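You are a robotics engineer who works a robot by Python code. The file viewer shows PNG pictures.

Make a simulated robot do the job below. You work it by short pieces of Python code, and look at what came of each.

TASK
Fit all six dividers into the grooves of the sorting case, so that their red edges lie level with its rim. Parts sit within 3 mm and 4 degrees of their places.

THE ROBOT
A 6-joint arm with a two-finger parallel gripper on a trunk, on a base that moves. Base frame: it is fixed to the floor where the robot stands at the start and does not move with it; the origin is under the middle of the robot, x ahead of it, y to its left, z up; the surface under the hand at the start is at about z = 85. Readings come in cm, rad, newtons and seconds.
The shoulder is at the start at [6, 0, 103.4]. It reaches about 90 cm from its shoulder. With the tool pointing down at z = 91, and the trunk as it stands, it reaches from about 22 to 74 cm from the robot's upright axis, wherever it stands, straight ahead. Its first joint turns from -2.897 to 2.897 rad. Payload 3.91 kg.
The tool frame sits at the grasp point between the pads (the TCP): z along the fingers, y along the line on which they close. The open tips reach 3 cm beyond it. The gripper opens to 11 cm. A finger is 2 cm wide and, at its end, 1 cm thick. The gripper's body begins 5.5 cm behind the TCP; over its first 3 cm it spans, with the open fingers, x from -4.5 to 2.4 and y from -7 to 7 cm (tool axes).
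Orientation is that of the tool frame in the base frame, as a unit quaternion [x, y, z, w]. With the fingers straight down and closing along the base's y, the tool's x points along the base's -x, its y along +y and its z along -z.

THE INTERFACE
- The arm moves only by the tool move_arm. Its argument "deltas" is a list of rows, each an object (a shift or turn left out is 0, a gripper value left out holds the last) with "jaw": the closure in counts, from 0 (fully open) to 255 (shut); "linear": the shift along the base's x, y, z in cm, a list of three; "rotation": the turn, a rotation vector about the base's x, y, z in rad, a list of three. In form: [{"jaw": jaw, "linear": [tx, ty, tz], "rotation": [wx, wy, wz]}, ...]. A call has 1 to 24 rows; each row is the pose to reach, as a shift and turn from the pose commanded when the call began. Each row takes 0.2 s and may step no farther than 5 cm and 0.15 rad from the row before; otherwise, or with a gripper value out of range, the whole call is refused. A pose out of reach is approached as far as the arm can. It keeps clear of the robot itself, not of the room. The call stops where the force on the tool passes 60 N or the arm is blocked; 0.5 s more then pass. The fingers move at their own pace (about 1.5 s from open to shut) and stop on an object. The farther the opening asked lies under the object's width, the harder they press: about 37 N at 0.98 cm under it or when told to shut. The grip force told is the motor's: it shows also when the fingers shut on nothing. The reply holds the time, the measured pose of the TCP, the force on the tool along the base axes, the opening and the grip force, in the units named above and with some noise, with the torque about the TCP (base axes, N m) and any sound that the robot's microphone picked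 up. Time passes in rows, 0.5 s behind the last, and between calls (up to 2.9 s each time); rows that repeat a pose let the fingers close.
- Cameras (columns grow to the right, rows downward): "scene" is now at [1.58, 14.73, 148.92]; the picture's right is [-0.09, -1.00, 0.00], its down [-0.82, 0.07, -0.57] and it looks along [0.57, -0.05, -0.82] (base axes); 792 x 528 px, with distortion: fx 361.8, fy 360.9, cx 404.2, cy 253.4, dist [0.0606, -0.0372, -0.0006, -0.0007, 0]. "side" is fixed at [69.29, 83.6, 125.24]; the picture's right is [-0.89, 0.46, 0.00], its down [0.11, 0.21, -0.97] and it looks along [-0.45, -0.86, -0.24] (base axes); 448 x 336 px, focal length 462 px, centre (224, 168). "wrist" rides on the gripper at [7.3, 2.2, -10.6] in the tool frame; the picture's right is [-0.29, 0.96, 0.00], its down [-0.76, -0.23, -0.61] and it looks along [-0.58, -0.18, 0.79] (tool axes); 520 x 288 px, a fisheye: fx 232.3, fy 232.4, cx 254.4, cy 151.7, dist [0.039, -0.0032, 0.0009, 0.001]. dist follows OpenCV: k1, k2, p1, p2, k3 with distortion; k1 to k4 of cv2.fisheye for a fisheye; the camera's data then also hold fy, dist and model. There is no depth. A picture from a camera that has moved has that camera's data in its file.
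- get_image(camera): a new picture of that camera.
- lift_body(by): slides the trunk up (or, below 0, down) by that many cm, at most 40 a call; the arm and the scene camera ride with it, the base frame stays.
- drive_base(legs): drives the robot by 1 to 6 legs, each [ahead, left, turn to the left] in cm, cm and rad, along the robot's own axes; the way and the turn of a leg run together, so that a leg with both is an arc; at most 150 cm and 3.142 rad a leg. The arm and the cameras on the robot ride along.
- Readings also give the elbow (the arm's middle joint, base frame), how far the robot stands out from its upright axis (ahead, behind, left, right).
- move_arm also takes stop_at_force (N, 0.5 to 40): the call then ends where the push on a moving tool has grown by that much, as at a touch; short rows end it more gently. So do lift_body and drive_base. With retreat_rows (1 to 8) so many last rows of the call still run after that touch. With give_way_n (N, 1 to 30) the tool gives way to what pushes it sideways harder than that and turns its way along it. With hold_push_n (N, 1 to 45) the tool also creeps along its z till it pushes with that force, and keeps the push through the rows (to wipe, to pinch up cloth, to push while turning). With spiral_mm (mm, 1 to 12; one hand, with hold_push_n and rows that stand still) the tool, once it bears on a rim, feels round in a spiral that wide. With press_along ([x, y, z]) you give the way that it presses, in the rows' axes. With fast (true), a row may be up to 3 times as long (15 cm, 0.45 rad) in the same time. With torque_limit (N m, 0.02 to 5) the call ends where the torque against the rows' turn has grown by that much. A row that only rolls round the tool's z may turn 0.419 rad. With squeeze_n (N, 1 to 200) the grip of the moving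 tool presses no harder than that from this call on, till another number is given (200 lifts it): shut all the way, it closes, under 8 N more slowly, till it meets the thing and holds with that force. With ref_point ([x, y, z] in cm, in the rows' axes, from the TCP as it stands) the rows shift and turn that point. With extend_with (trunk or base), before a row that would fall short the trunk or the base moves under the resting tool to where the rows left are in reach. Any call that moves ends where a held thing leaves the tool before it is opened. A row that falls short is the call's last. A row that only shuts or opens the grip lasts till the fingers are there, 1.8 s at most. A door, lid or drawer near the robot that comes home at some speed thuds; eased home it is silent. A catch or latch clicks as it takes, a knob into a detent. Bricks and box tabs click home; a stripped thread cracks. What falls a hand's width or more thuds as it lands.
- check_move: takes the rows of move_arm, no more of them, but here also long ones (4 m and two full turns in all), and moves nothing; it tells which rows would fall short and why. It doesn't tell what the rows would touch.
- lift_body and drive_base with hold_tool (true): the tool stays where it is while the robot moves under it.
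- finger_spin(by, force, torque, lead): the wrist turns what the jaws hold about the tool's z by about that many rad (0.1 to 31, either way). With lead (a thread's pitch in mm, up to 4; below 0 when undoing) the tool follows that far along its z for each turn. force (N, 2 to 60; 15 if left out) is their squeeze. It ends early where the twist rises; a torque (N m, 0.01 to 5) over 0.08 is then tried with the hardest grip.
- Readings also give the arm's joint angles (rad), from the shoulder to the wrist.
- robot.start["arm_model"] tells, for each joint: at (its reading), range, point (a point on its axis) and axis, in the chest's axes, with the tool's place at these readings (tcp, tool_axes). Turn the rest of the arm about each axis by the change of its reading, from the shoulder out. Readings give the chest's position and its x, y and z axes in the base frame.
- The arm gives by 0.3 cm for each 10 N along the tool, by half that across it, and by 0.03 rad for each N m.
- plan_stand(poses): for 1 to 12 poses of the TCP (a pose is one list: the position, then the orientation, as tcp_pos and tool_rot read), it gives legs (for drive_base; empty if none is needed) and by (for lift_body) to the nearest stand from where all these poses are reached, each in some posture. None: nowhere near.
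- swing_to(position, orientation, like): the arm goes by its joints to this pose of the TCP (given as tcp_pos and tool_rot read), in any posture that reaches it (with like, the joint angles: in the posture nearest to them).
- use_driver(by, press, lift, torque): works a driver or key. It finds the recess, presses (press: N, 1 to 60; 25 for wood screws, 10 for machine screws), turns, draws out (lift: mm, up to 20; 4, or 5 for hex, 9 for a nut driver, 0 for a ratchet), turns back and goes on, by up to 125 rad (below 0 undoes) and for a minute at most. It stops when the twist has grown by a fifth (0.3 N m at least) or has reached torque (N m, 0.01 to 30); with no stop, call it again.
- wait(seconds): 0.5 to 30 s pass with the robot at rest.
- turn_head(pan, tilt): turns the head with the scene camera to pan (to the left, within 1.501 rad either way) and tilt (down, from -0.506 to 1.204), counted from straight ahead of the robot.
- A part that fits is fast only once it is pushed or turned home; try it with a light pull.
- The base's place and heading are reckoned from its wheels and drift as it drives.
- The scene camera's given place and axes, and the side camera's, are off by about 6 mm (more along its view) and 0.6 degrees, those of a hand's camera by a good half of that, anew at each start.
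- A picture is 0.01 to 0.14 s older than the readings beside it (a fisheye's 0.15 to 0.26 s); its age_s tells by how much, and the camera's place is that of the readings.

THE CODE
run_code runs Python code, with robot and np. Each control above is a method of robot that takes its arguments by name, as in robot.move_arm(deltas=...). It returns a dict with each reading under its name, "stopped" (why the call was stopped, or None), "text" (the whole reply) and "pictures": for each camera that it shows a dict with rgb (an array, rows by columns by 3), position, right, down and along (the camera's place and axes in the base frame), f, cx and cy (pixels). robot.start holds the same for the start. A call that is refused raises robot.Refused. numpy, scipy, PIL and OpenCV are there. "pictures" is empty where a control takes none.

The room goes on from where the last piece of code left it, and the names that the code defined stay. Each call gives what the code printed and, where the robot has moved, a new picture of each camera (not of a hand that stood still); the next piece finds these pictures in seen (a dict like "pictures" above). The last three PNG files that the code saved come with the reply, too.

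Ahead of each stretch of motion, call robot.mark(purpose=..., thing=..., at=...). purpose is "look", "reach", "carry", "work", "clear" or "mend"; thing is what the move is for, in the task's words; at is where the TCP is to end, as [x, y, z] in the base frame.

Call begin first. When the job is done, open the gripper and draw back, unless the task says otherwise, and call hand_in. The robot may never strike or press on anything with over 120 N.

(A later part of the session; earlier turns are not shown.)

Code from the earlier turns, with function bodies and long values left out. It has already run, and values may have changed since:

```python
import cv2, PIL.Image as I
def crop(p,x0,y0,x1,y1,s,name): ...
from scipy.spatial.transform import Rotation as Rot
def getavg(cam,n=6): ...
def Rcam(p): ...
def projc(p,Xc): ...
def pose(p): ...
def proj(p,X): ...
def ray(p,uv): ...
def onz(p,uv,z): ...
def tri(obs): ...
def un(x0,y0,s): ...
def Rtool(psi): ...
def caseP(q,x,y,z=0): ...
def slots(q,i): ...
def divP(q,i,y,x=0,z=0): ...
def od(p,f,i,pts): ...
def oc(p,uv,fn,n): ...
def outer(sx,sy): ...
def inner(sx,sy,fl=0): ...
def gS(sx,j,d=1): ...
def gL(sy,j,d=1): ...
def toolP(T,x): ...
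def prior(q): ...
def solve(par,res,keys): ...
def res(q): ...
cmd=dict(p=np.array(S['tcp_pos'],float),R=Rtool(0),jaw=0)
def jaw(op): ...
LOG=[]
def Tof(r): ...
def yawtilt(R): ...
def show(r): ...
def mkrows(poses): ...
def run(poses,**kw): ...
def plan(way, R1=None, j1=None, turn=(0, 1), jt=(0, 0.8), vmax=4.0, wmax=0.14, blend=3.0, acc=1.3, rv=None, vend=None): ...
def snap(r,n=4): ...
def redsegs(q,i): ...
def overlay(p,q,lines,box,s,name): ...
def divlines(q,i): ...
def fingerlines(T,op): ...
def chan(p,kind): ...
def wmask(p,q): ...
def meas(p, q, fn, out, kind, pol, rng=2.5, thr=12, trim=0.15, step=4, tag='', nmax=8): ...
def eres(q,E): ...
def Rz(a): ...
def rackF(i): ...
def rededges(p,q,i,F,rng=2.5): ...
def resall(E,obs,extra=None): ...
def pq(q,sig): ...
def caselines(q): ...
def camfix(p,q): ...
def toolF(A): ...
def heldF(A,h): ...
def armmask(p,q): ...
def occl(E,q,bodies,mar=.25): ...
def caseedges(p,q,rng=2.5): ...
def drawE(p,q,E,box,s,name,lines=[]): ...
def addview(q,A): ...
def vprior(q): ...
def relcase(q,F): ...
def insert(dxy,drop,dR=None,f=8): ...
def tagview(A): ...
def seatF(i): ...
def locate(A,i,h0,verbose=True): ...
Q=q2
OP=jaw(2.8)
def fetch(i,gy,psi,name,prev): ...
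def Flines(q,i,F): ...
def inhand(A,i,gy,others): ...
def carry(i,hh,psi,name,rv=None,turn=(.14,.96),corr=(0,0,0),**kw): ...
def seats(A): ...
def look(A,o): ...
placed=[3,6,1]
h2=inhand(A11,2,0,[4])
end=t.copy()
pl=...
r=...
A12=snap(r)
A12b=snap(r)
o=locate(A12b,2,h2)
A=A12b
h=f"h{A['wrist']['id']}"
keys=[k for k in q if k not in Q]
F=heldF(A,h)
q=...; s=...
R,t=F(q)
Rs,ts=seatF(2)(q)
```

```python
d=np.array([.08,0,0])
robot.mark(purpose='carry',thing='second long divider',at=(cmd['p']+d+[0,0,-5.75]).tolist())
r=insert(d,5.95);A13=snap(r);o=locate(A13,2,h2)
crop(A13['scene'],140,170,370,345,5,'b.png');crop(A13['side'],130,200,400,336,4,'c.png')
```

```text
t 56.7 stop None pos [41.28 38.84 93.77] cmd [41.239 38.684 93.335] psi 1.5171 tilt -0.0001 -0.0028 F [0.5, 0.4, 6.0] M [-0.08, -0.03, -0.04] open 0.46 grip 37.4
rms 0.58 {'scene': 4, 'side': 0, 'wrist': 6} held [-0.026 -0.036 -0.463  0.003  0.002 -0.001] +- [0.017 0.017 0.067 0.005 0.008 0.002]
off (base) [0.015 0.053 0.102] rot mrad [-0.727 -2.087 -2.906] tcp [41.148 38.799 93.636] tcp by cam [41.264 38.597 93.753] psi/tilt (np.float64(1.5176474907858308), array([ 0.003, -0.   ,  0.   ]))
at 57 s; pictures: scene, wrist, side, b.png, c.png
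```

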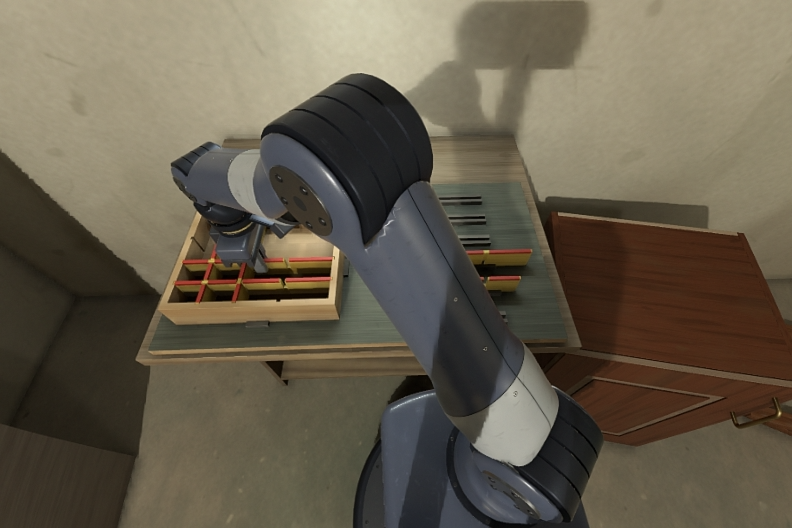

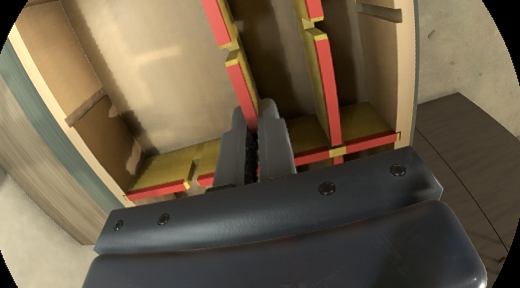

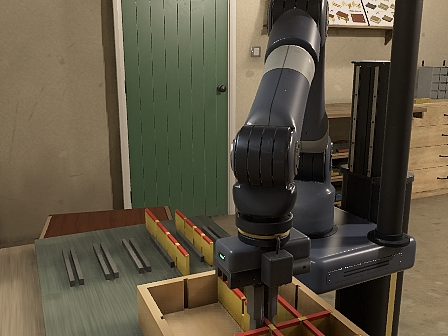

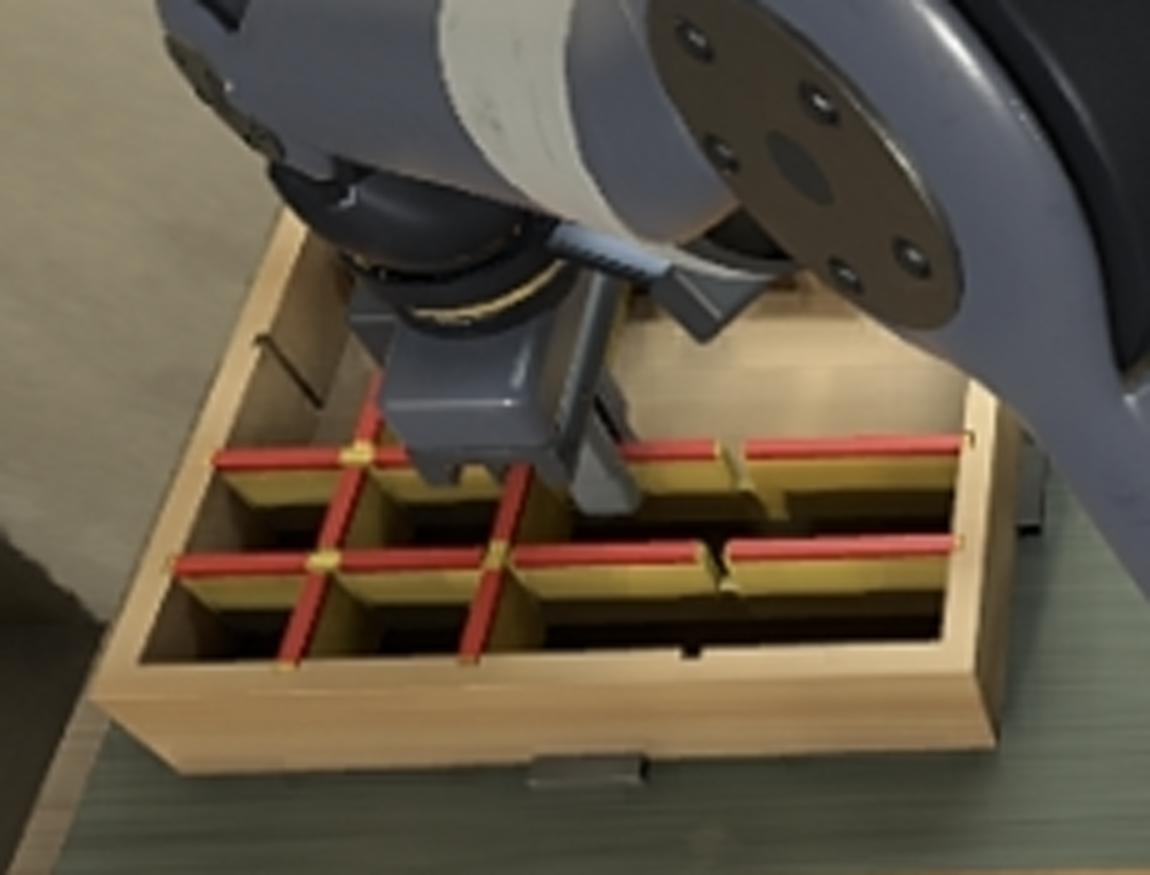

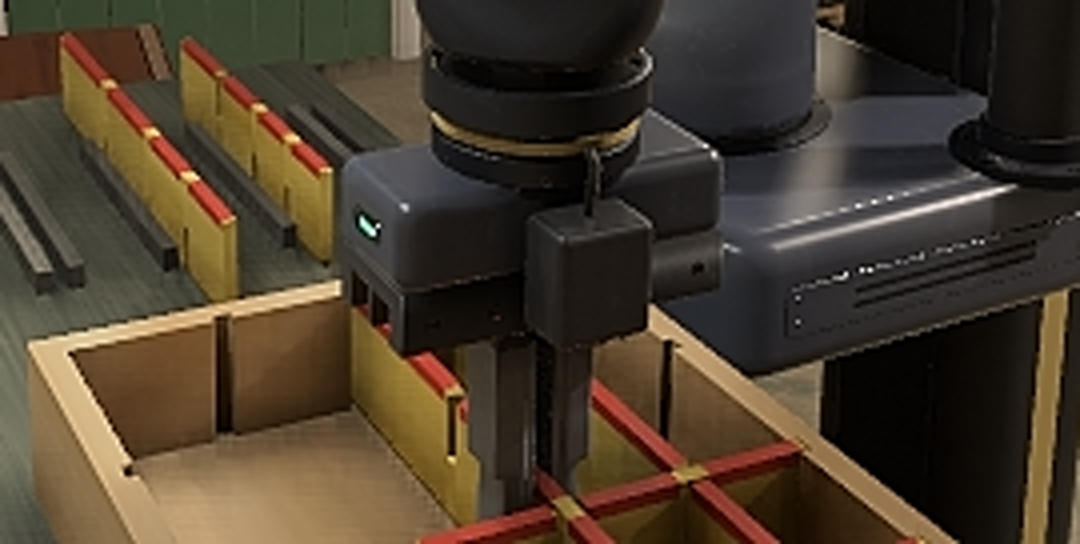

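```python
placed=[3,6,1,2]
RD=Rtool(np.pi/2).T;PSI2=np.pi/2-.0505
r=fetch(5,-.75,PSI2,'third short divider','second long divider');A14=snap(r);tagview(A14)
seats(A14);h5=inhand(A14,5,-.75,[4]);print(r['joint angles'])
def levels(A,cams=('scene','side')):
    q=dict(Q);addview(q,A)
    def mk(i):
        def F(q):
            R,t=seatF(i)(q);return R@cv2.Rodrigues(np.array([q[f'm{i}_3'],0,q[f'm{i}_4']]))[0],t+R@[q[f'm{i}_{j}'] for j in range(3)]
        return F
    for i in placed:
        for j in range(5): q[f'm{i}_{j}']=0.
    keys=[k for k in q if k not in Q]
    for rg in (2.5,1.5):
        E=[]
        for c_ in cams: p=A[c_];E+=caseedges(p,q,rg)+sum([rededges(p,q,i,mk(i),rg) for i in placed],[])
        E=occl(E,q,[(i,mk(i)) for i in placed],mar=.12)
        q,sig,s=solve(q,lambda q:np.r_[eres(q,E),vprior({k:q[k] for k in keys}),[q[k]/[.05,.07,1,.1,.004][int(k[-1])] for k in keys if k[0]=='m']],keys)
    for i in placed: print(i,'across/along/height mm',10*np.array([q[f'm{i}_{j}'] for j in range(3)]),'+-%.2f'%(10*sig[f'm{i}_2']),'pitch deg %.2f'%np.degrees(q[f'm{i}_3']))
levels(A14)
```

```text
t 57.8 stop None pos [41.3  38.8  93.56] cmd [41.239 38.684 93.335] psi 1.5171 tilt 0.0000 0.0000 F [0.1, -1.1, -0.2] M [0.01, 0.03, -0.01] open 2.76 grip 0.2
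18 every row is in reach
t 62.1 stop None pos [34.65  0.48 92.42] cmd [34.677  0.369 92.35 ] psi 1.5171 tilt 0.0000 0.0000 F [2.0, -0.6, 0.6] M [0.0, -0.05, -0.01] open 0.5 grip 37.1
in hand [ 0.001  0.624 -0.529  0.001  0.001  0.005] tcp [34.666  0.553 92.415]
[-0.014, 0.286, 0.0, 2.084, 0.002, 0.77, -1.504]
3 across/along/height mm [0.702 0.934 1.662] +-0.97 pitch deg 0.29
6 across/along/height mm [ 0.22  -0.385  1.028] +-0.12 pitch deg 0.03
1 across/along/height mm [0.832 0.121 0.788] +-0.14 pitch deg 0.07
2 across/along/height mm [-0.398 -0.367  0.686] +-0.15 pitch deg 0.03
at 62 s; pictures: scene, wrist, side, b.png, c.png
```

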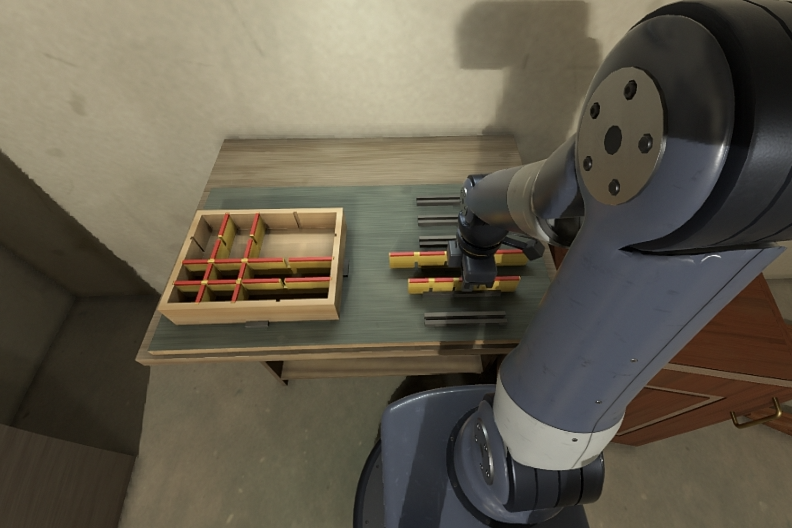

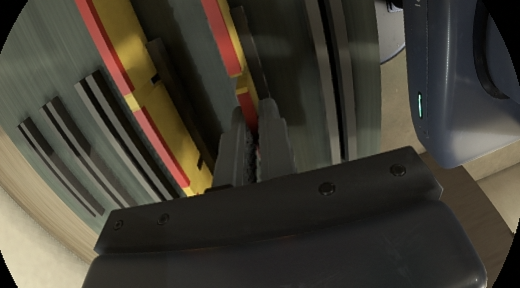

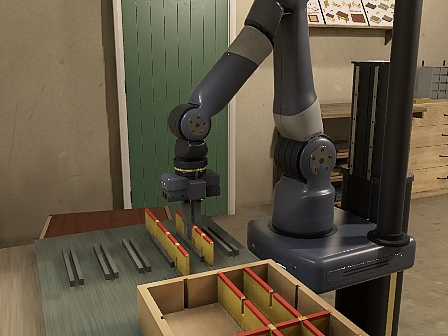

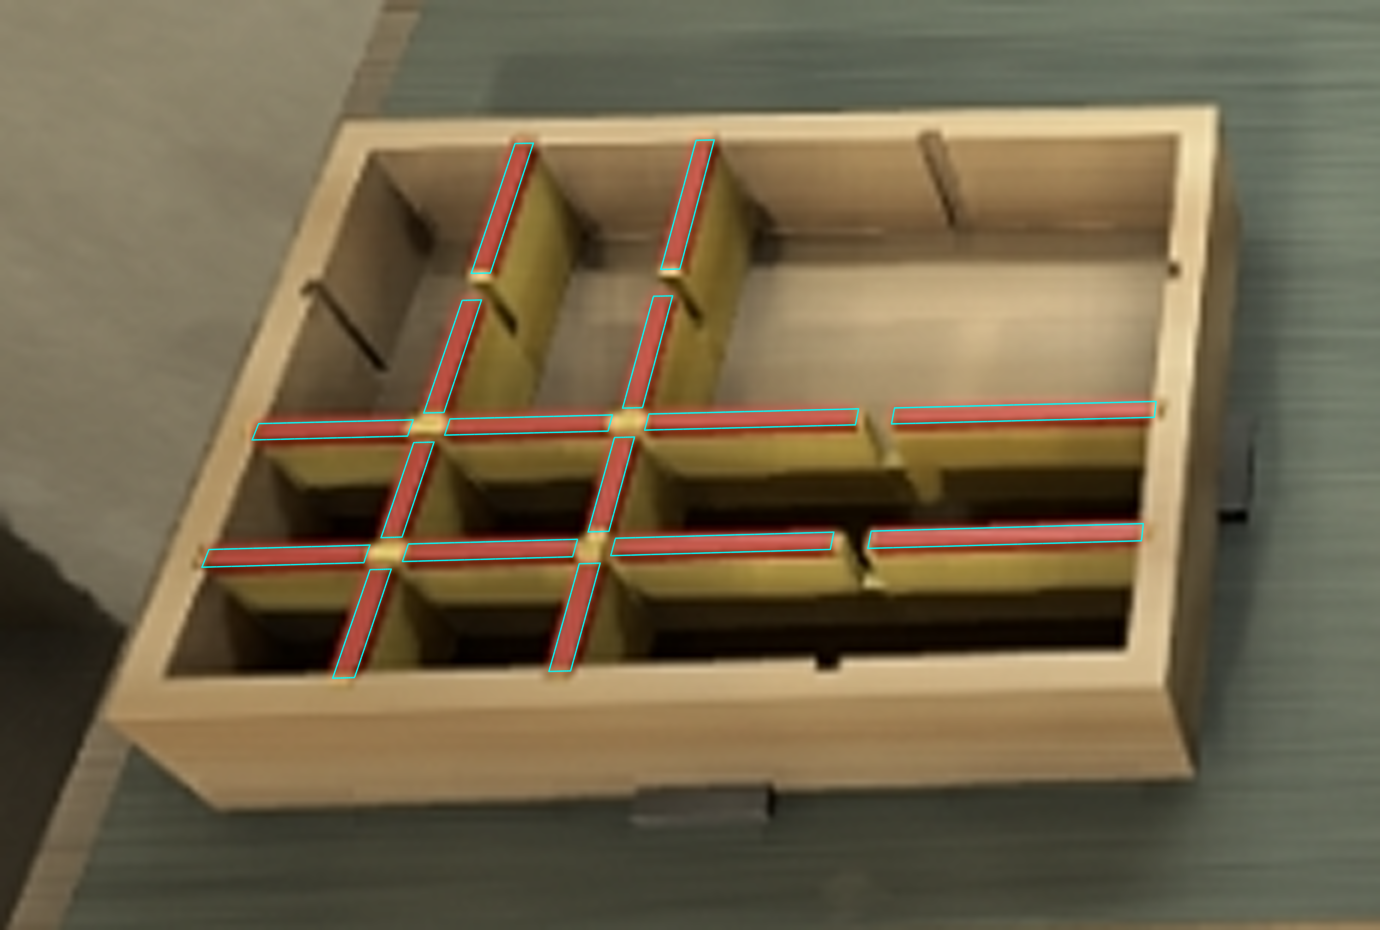

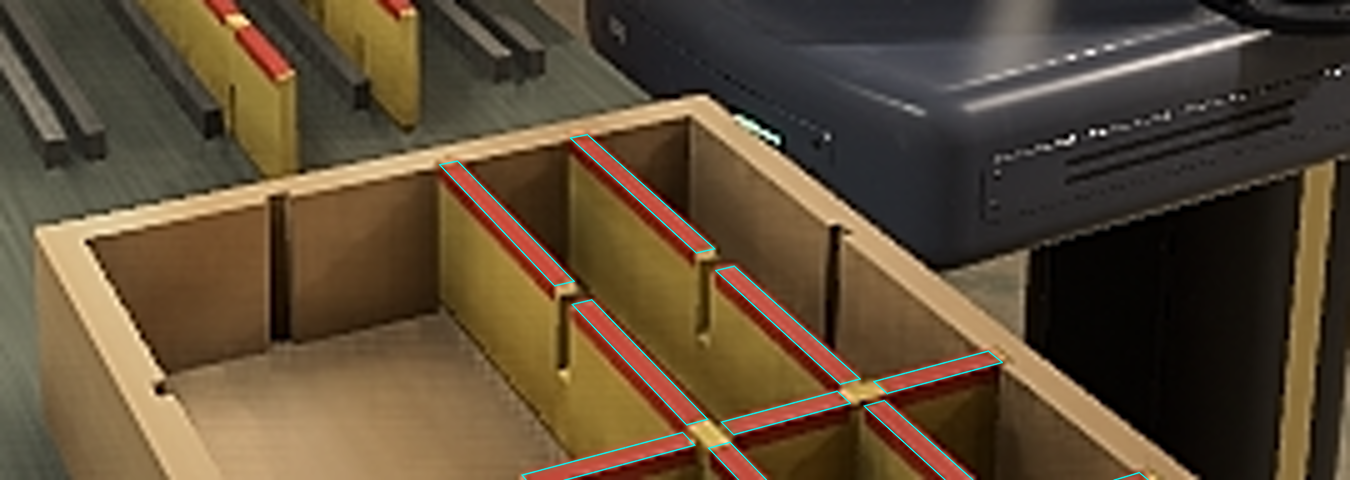

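```python
r=carry(5,h5,np.pi-.0505,'third short divider',corr=(.07,-.06,0),turn=(.17,.96));A15=snap(r)
o=locate(A15,5,h5);look(A15,o)
```

```text
18 every row is in reach
t 66.1 stop None pos [43.25 33.75 99.4 ] cmd [43.102 33.641 99.3  ] psi 3.0896 tilt 0.0001 0.0040 F [0.3, -0.5, -0.5] M [0.01, -0.02, 0.02] open 0.46 grip 36.4
rms 0.66 {'scene': 7, 'side': 11, 'wrist': 4} held [ 0.023  0.629 -0.566 -0.002 -0.001  0.003] +- [0.011 0.009 0.015 0.002 0.008 0.002]
off (base) [-0.039 -0.037  5.825] rot mrad [ 2.868  4.145 -1.006] tcp [42.999 33.638 99.459] tcp by cam [43.108 33.607 99.371] psi/tilt (np.float64(3.086850671700118), array([0.002, 0.006, 0.   ]))
at 66 s; pictures: scene, wrist, side, a.png, b.png, c.png
```

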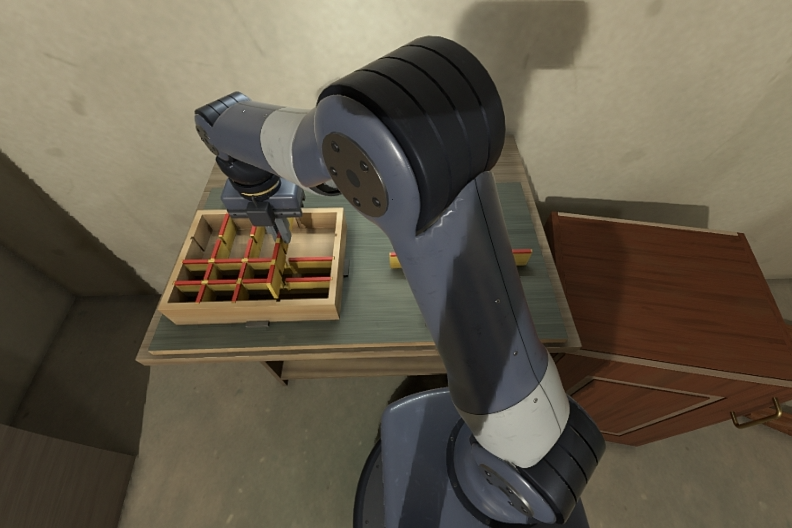

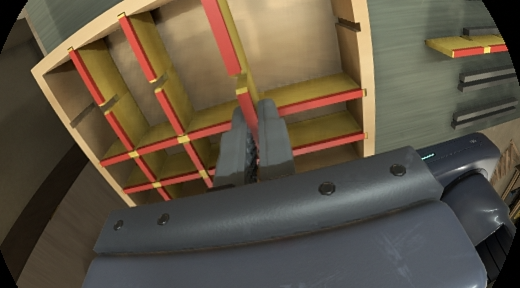

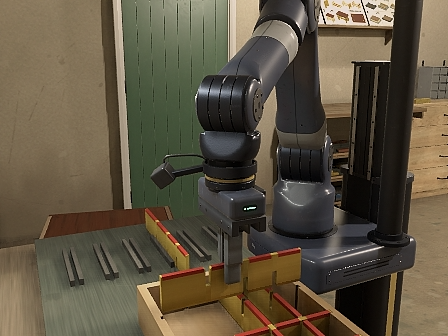

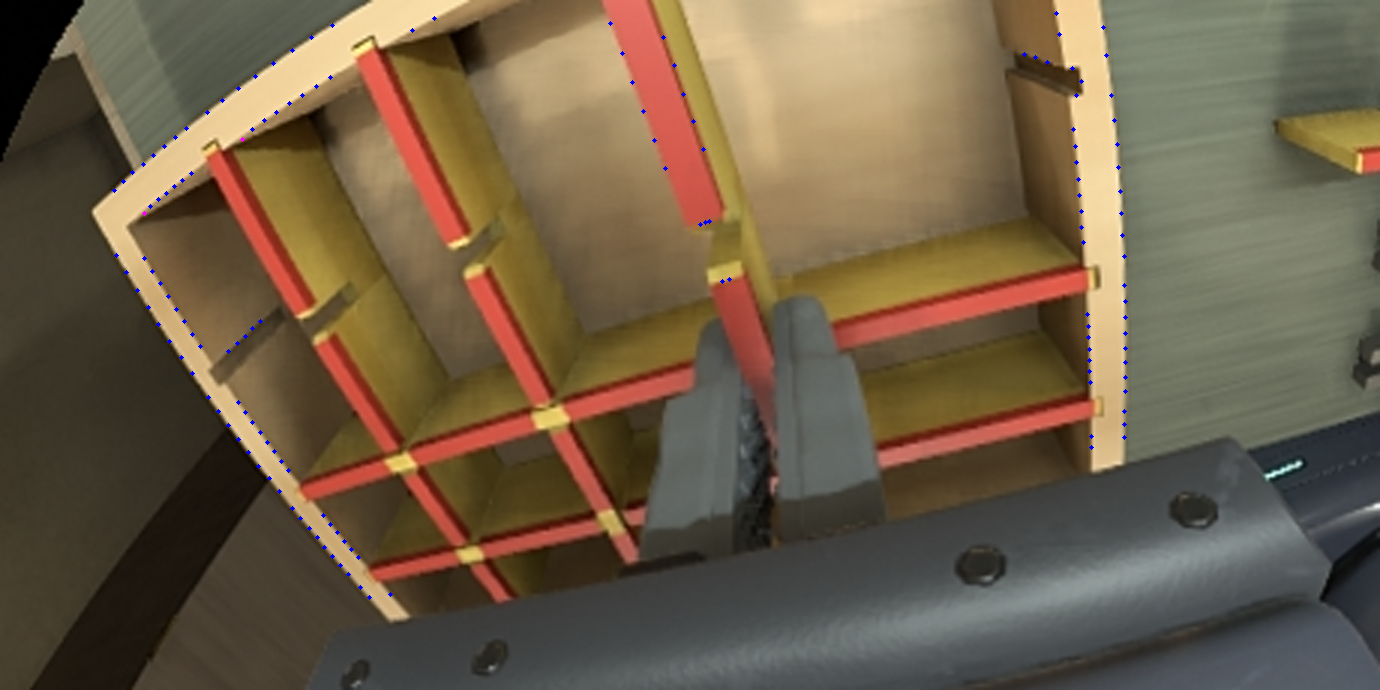

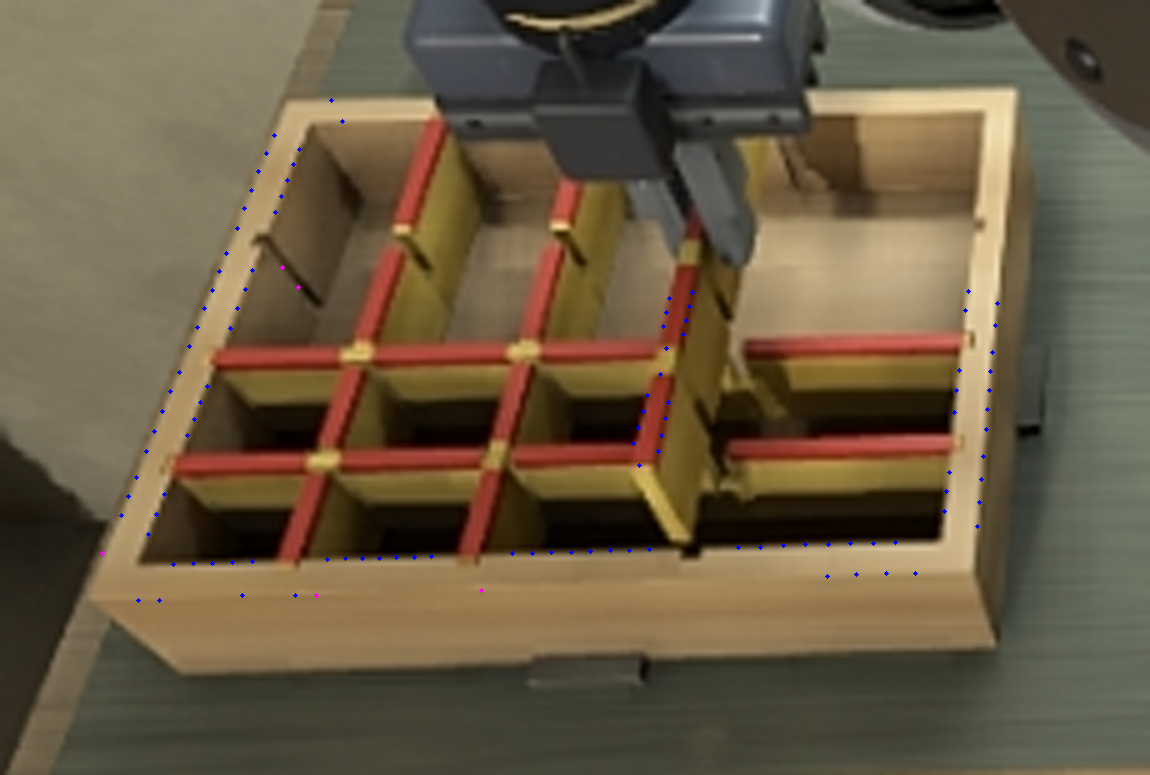

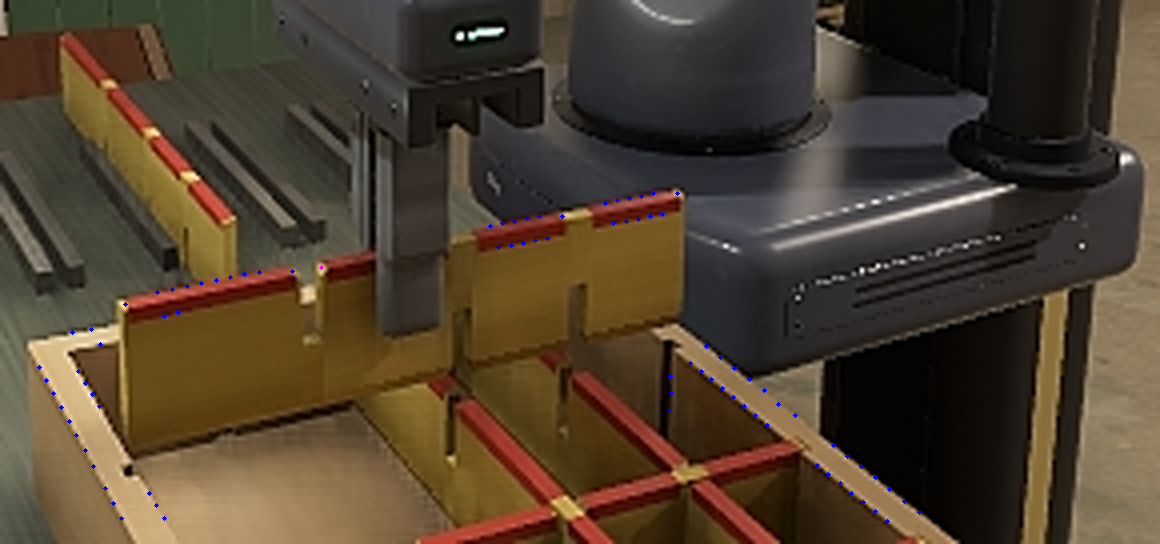

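```python
d=np.array([.05,.02,0])
robot.mark(purpose='carry',thing='third short divider',at=(cmd['p']+d+[0,0,-5.75]).tolist())
r=insert(d,6.0);A16=snap(r);o=locate(A16,5,o[2])
crop(A16['scene'],140,170,370,345,5,'b.png');crop(A16['side'],130,200,400,336,4,'c.png')
```

```text
t 69.8 stop None pos [43.15 33.8  93.8 ] cmd [43.152 33.661 93.3  ] psi 3.0856 tilt 0.0000 0.0000 F [-2.2, 0.7, 7.8] M [-0.02, -0.16, 0.0] open 0.46 grip 37.3
rms 0.67 {'scene': 5, 'side': 8, 'wrist': 4} held [ 0.019  0.62  -0.473  0.003 -0.004  0.003] +- [0.013 0.01  0.017 0.002 0.008 0.002]
off (base) [0.122 0.032 0.096] rot mrad [ 3.323  3.147 -3.586] tcp [43.149 33.712 93.64 ] tcp by cam [43.245 33.689 93.564] psi/tilt (np.float64(3.084231051468929), array([-0.001,  0.001, -0.   ]))
at 70 s; pictures: scene, wrist, side, b.png, c.png
```

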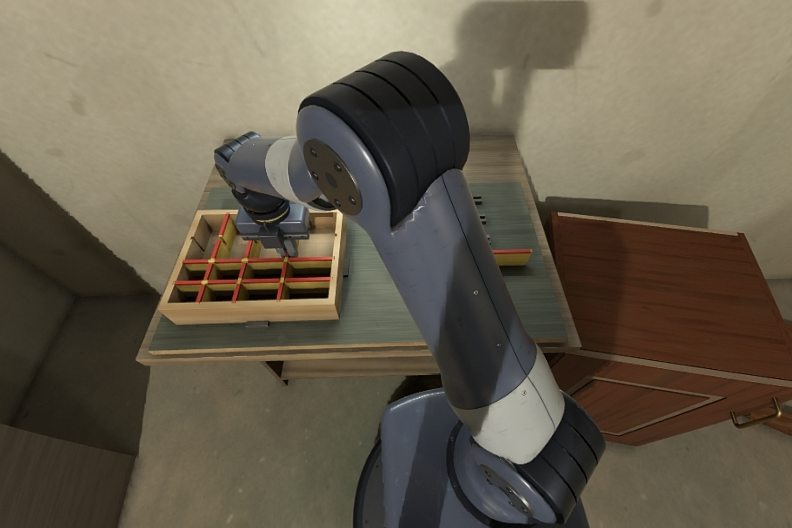

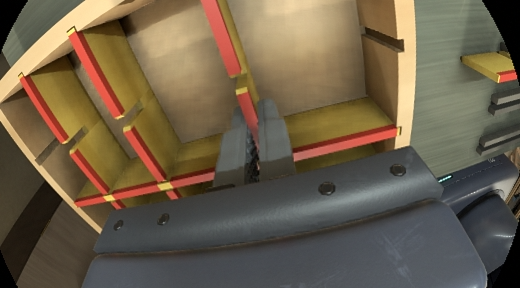

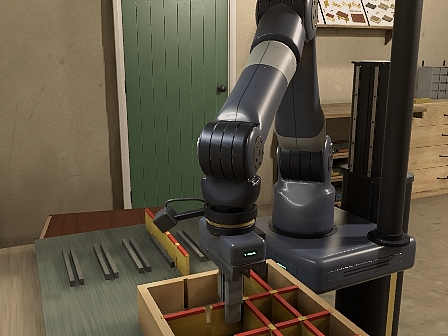

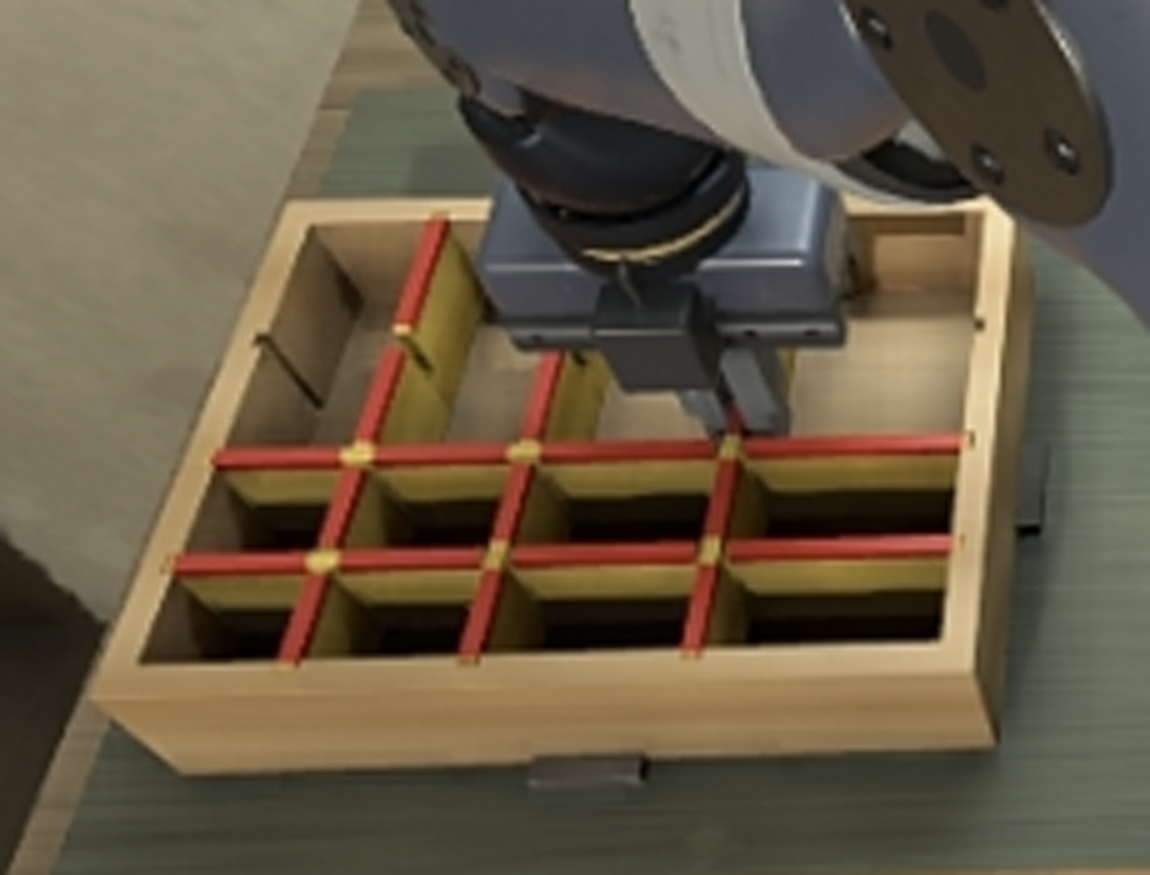

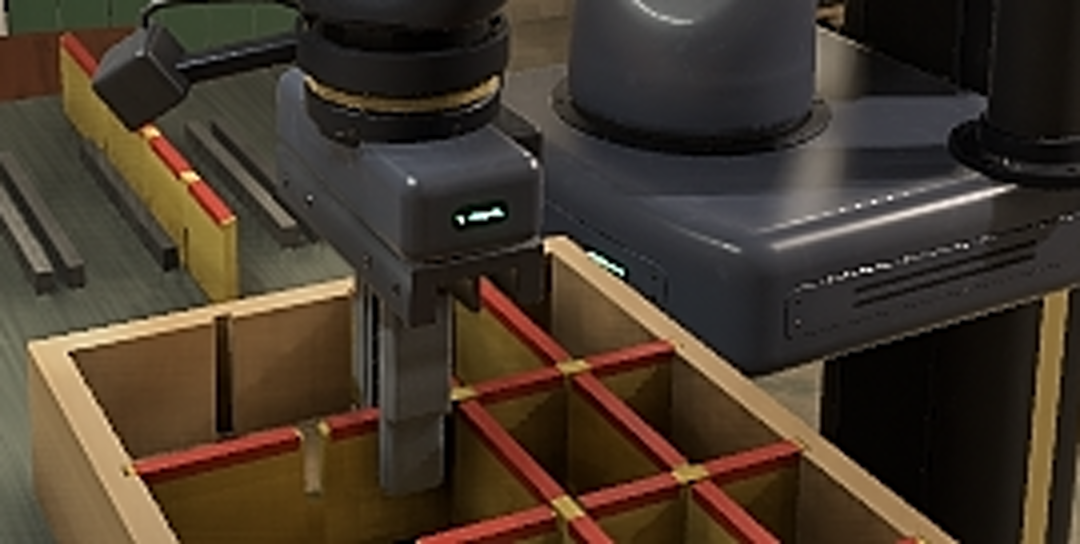

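```python
placed=[3,6,1,2,5]
r=fetch(4,-.15,PSI2,'third long divider','third short divider');A17=snap(r);tagview(A17)
h4=inhand(A17,4,0,[]);levels(A17)
assert r['stopped'] is None and .35<r['opening']<.7 and abs(h4[1])<.4 and abs(h4[2]+.5)<.2
r=carry(4,h4,PSI2,'third long divider',corr=(.08,-.04,0));A18=snap(r)
o=locate(A18,4,h4);look(A18,o)
```

```text
t 71.0 stop None pos [43.19 33.78 93.79] cmd [43.152 33.661 93.3  ] psi 3.0876 tilt 0.0001 0.0040 F [0.1, 0.3, 0.5] M [0.01, 0.01, 0.01] open 2.78 grip 0.1
19 every row is in reach
t 75.7 stop None pos [40.71  0.7  92.48] cmd [40.687  0.678 92.35 ] psi 1.5199 tilt 0.0001 0.0028 F [0.9, -0.8, -0.5] M [0.03, -0.06, -0.01] open 0.49 grip 36.8
in hand [ 0.015  0.021 -0.515 -0.     0.002  0.001] tcp [40.63   0.774 92.402]
3 across/along/height mm [0.664 0.852 1.686] +-0.94 pitch deg 0.29
6 across/along/height mm [ 0.244 -0.43   1.22 ] +-0.13 pitch deg -0.01
1 across/along/height mm [0.778 0.078 0.789] +-0.14 pitch deg 0.06
2 across/along/height mm [-0.332 -0.233  0.9  ] +-0.16 pitch deg 0.01
5 across/along/height mm [ 0.451 -0.182  0.828] +-0.11 pitch deg 0.07
15 every row is in reach
t 79.3 stop None pos [46.63 38.65 99.46] cmd [46.693 38.442 99.286] psi 1.5199 tilt 0.0001 0.0028 F [-0.4, -0.6, -1.4] M [0.02, 0.01, 0.01] open 0.49 grip 37.4
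rms 0.57 {'scene': 3, 'side': 5, 'wrist': 6} held [ 0.013  0.012 -0.465 -0.003  0.     0.001] +- [0.011 0.014 0.043 0.005 0.008 0.002]
off (base) [-0.058  0.166  5.802] rot mrad [-2.953  3.559  2.078] tcp [46.559 38.658 99.339] tcp by cam [46.659 38.608 99.432] psi/tilt (np.float64(1.520600914031804), array([-0.   ,  0.003,  0.   ]))
at 79 s; pictures: scene, wrist, side, a.png, b.png, c.png
```

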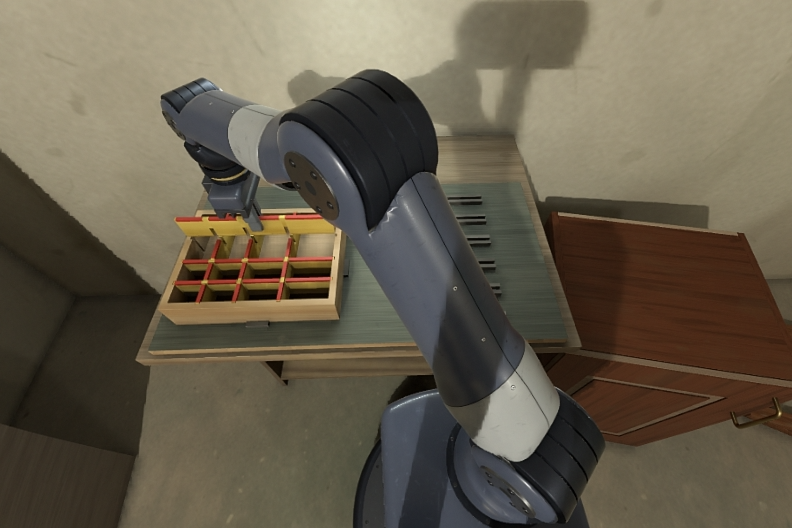

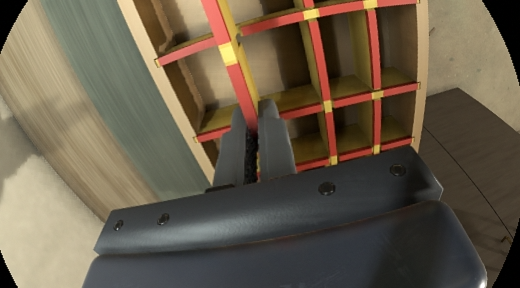

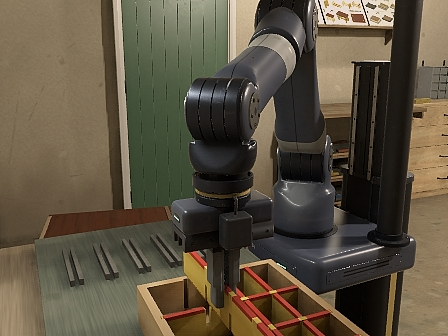

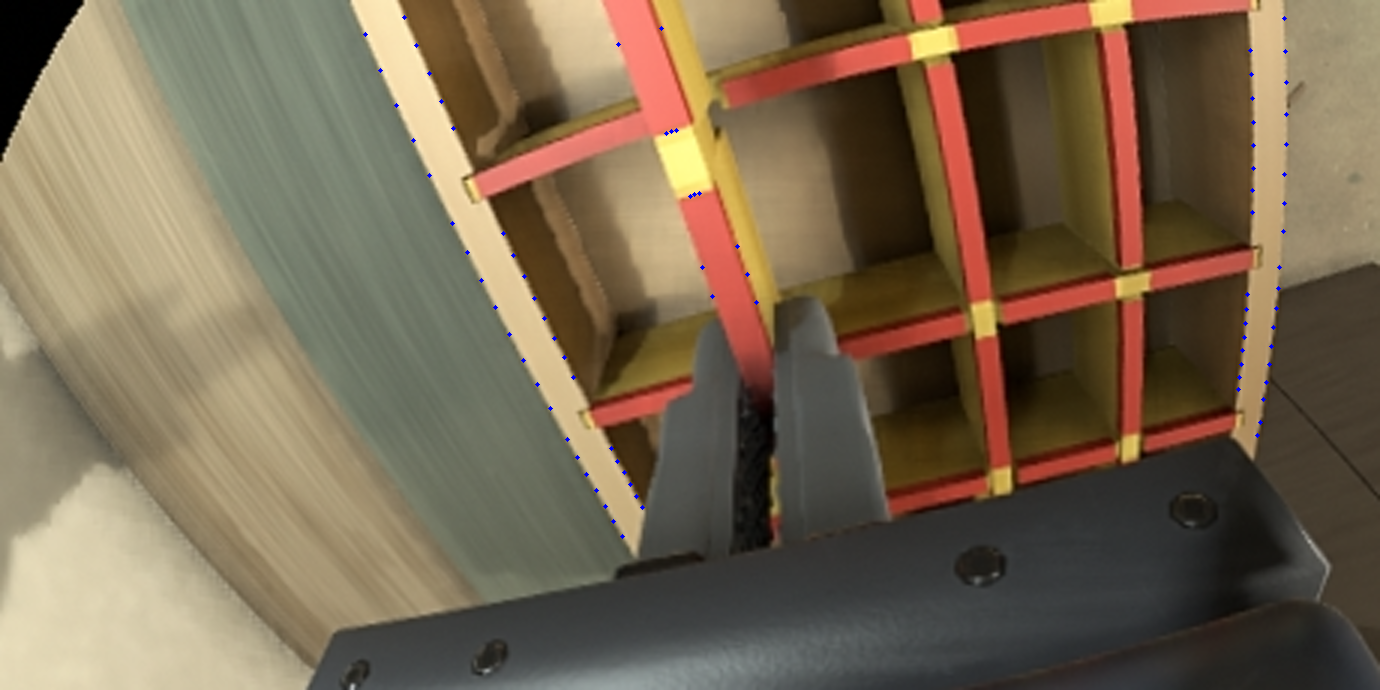

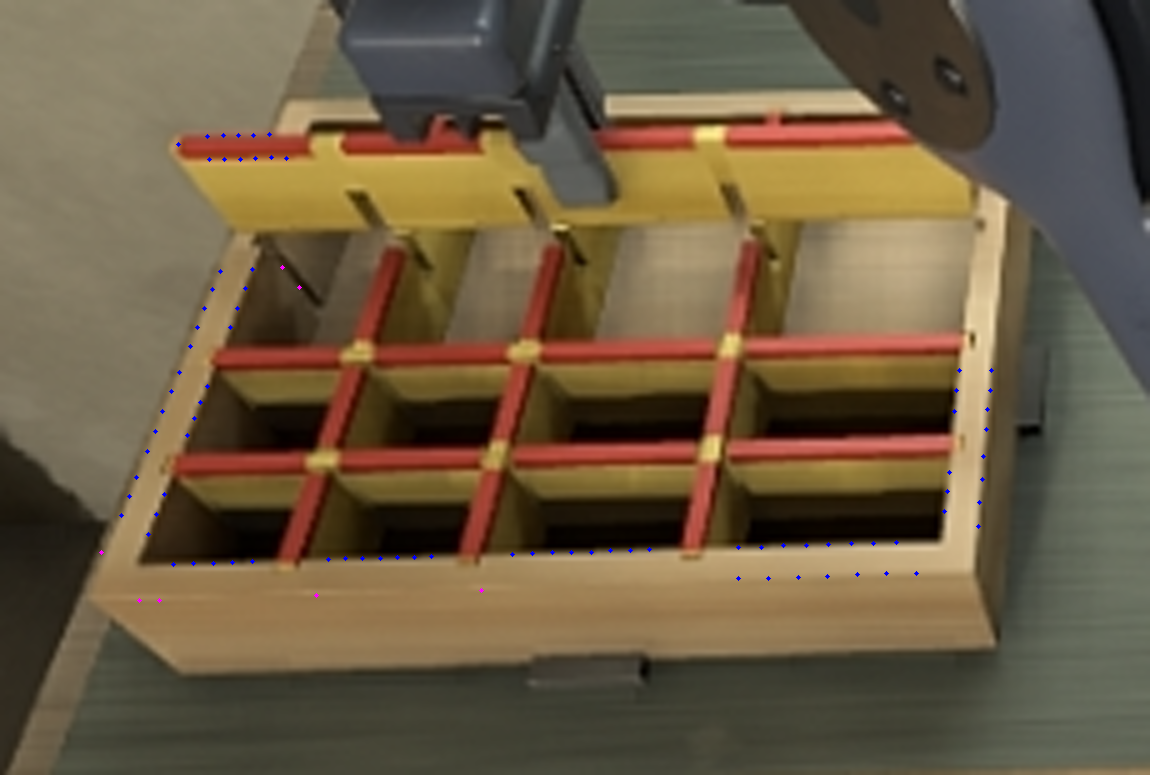

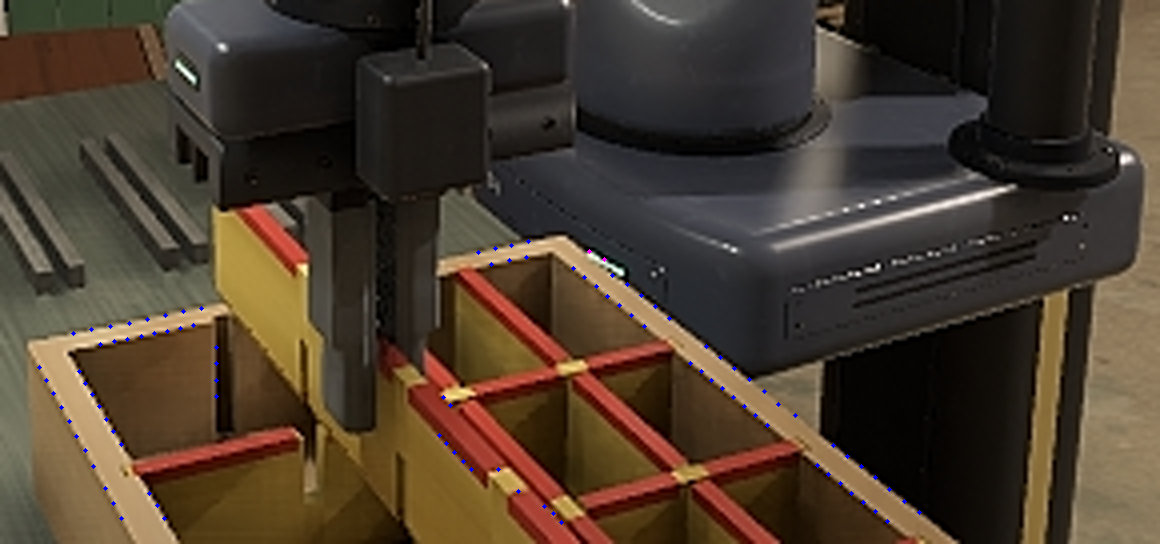

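```python
A=A18;q=dict(o[3]);h=f"h{A['wrist']['id']}";keys=[k for k in q if k not in Q];F=heldF(A,h)
A['scene']['_m'][212:222,265:290]=1;A['scene']['_m'][214:224,196:212]=1
for rg in (2.5,1.5):
    E=sum([rededges(p,q,4,F,rg)+caseedges(p,q,rg) for p in A.values()],[])+sum([rededges(A['wrist'],q,k,seatF(k),rg) for k in placed],[])
    E=occl(E,q,[(4,F)]+[(k,seatF(k)) for k in placed])
    q,sig,s=solve(q,lambda q:np.r_[eres(q,E),vprior({k:q[k] for k in keys})],keys)
R,t=F(q);Rs,ts=seatF(4)(q);print(np.sqrt(np.mean(s.fun**2)),t-ts,Rot.from_matrix(R@Rs.T).as_rotvec()*1000,np.array([q[f'{h}_{j}'] for j in range(6)]),toolF(A)(q)[1])
```

```text
0.757261470950327 [-0.037  0.091  5.789] [-1.159  5.745  4.649] [-0.003  0.011 -0.435  0.001 -0.     0.004] [46.597 38.583 99.295]
at 79 s; pictures: none, as the robot has not moved
```

```python
d=np.array([.06,-.11,0])
robot.mark(purpose='carry',thing='third long divider',at=(cmd['p']+d+[0,0,-5.7]).tolist())
r=insert(d,5.98);A19=snap(r);o=locate(A19,4,o[2])
crop(A19['scene'],140,170,370,345,5,'b.png');crop(A19['side'],130,200,400,336,4,'c.png')
```

```text
t 82.9 stop None pos [46.89 38.5  93.65] cmd [46.753 38.332 93.306] psi 1.5199 tilt 0.0000 0.0000 F [0.4, -0.5, 6.7] M [-0.3, -0.01, -0.07] open 0.49 grip 36.9
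rms 0.41 {'scene': 3, 'side': 0, 'wrist': 5} held [ 0.017  0.005 -0.401  0.002 -0.001 -0.002] +- [0.024 0.023 0.108 0.008 0.008 0.003]
off (base) [ 0.055 -0.191  0.136] rot mrad [ 2.222  1.295 -1.47 ] tcp [46.668 38.306 93.608] tcp by cam [46.744 38.309 93.468] psi/tilt (np.float64(1.5197948443947493), array([0.   , 0.003, 0.   ]))
at 83 s; pictures: scene, wrist, side, b.png, c.png
```

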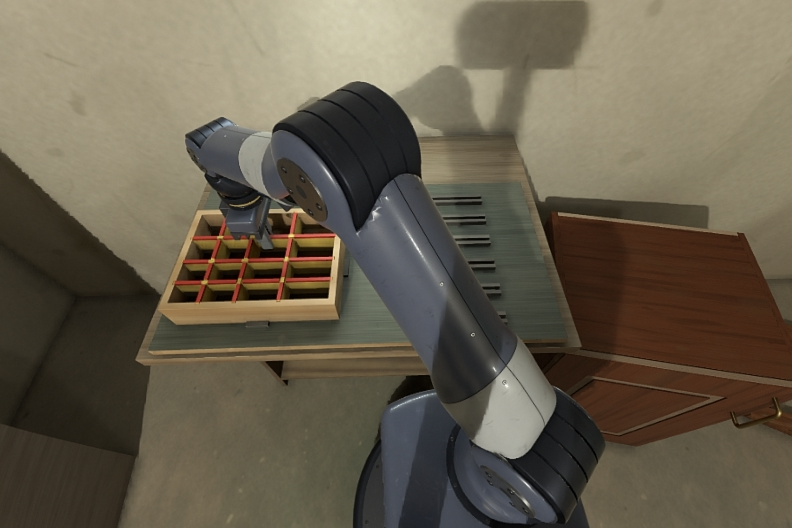

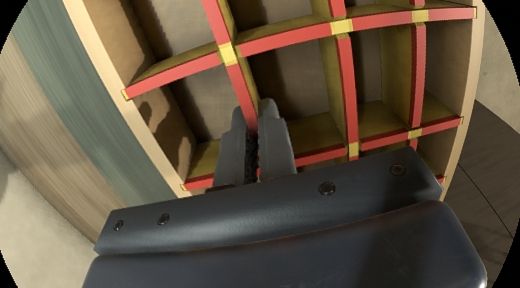

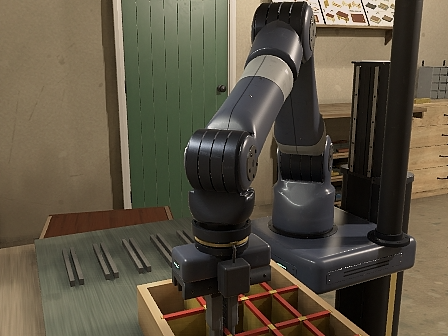

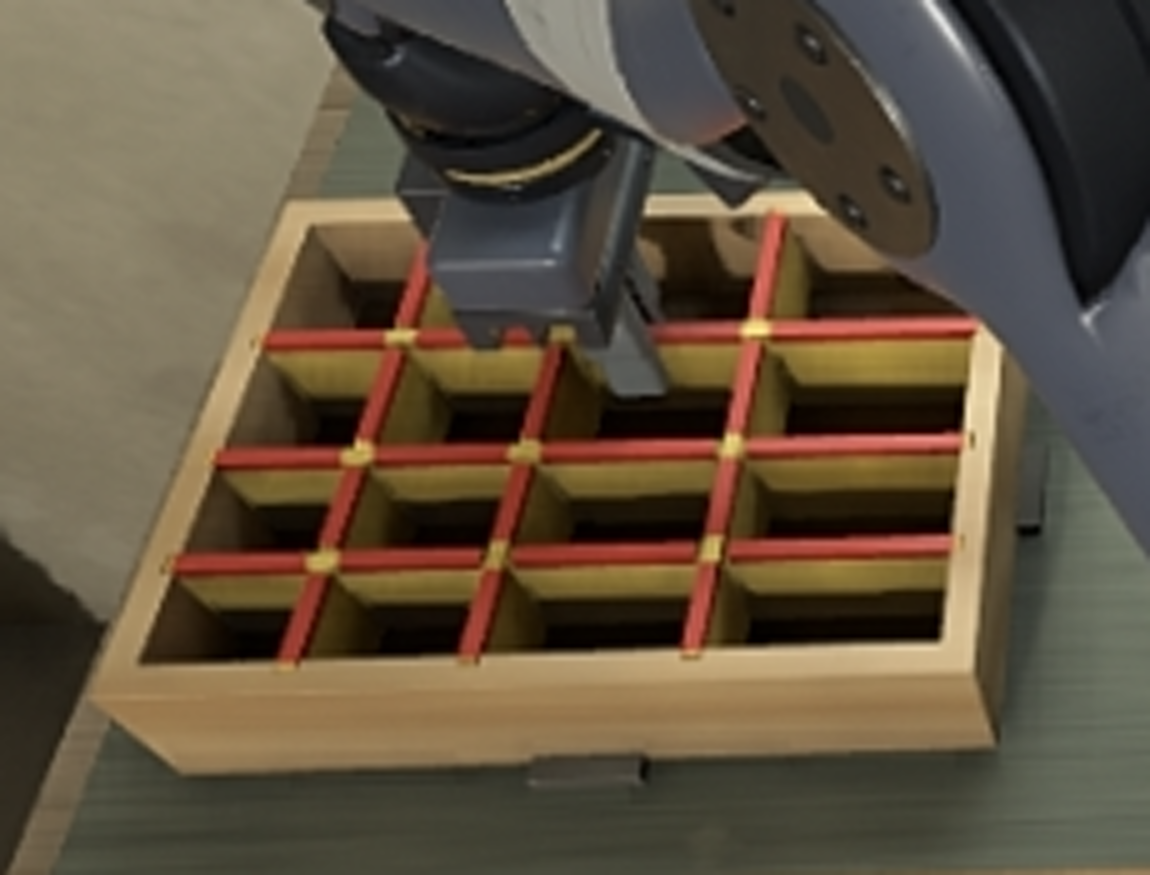

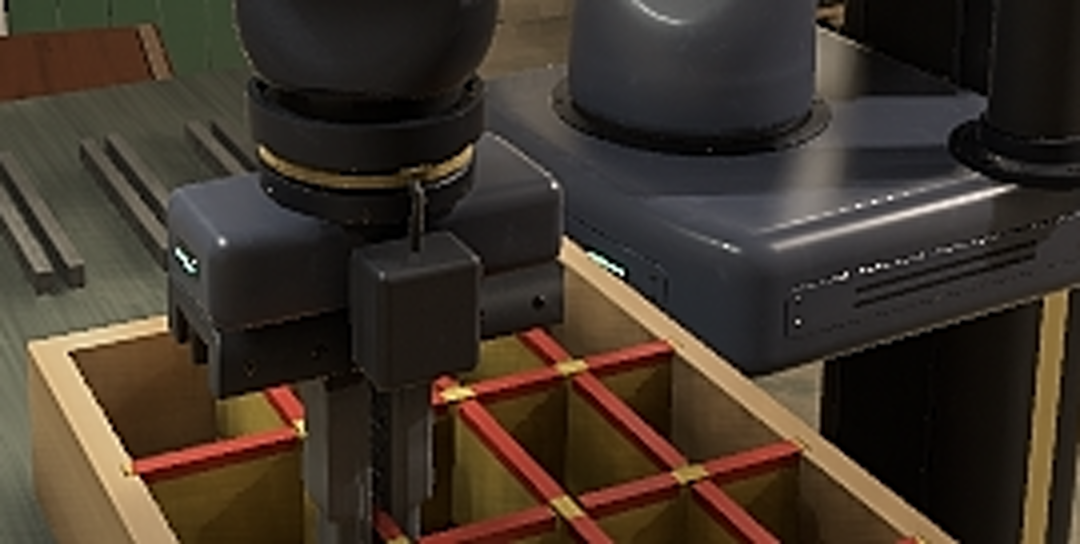

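```python
placed=[3,6,1,2,5,4];p0=cmd['p'].copy();e_=np.array([45.,27.,110.])
robot.mark(purpose='clear',thing='third long divider',at=e_.tolist())
run([(p0,cmd['R'],OP)])
r=run(plan([np.r_[p0[:2],102.],e_],None,0,jt=(.35,1),blend=4.5,acc=1.1));A20=snap(r);tagview(A20)
armmask(A20['scene'],Q);levels(A20,('scene','side','wrist'))
seats(A20);crop(A20['wrist'],60,0,460,200,3.5,'a.png')
print([l for x in LOG for l in x['text'].split('\n') if 'sound' in l or 'thud' in l or 'heard' in l])
```

```text
t 84.1 stop None pos [46.87 38.41 93.56] cmd [46.753 38.332 93.306] psi 1.5199 tilt -0.0013 0.0043 F [0.5, -0.4, 0.3] M [-0.01, 0.04, -0.03] open 2.84 grip 0.0
t 86.6 stop None pos [ 45.05  27.22 110.07] cmd [ 45.  27. 110.] psi 1.5199 tilt -0.0028 0.0001 F [1.2, 0.4, -0.6] M [-0.02, 0.0, 0.03] open 11.0 grip 0.0
3 across/along/height mm [0.446 0.719 1.667] +-0.83 pitch deg 0.15
6 across/along/height mm [ 0.074 -0.368  1.248] +-0.13 pitch deg -0.03
1 across/along/height mm [ 0.594 -0.276  0.807] +-0.14 pitch deg 0.15
2 across/along/height mm [-0.243  0.183  1.165] +-0.15 pitch deg -0.03
5 across/along/height mm [ 0.201 -0.308  0.966] +-0.11 pitch deg 0.04
4 across/along/height mm [ 0.723 -1.231  1.275] +-0.17 pitch deg 0.04
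[]
at 87 s; pictures: scene, wrist, side, b.png, c.png, a.png
```

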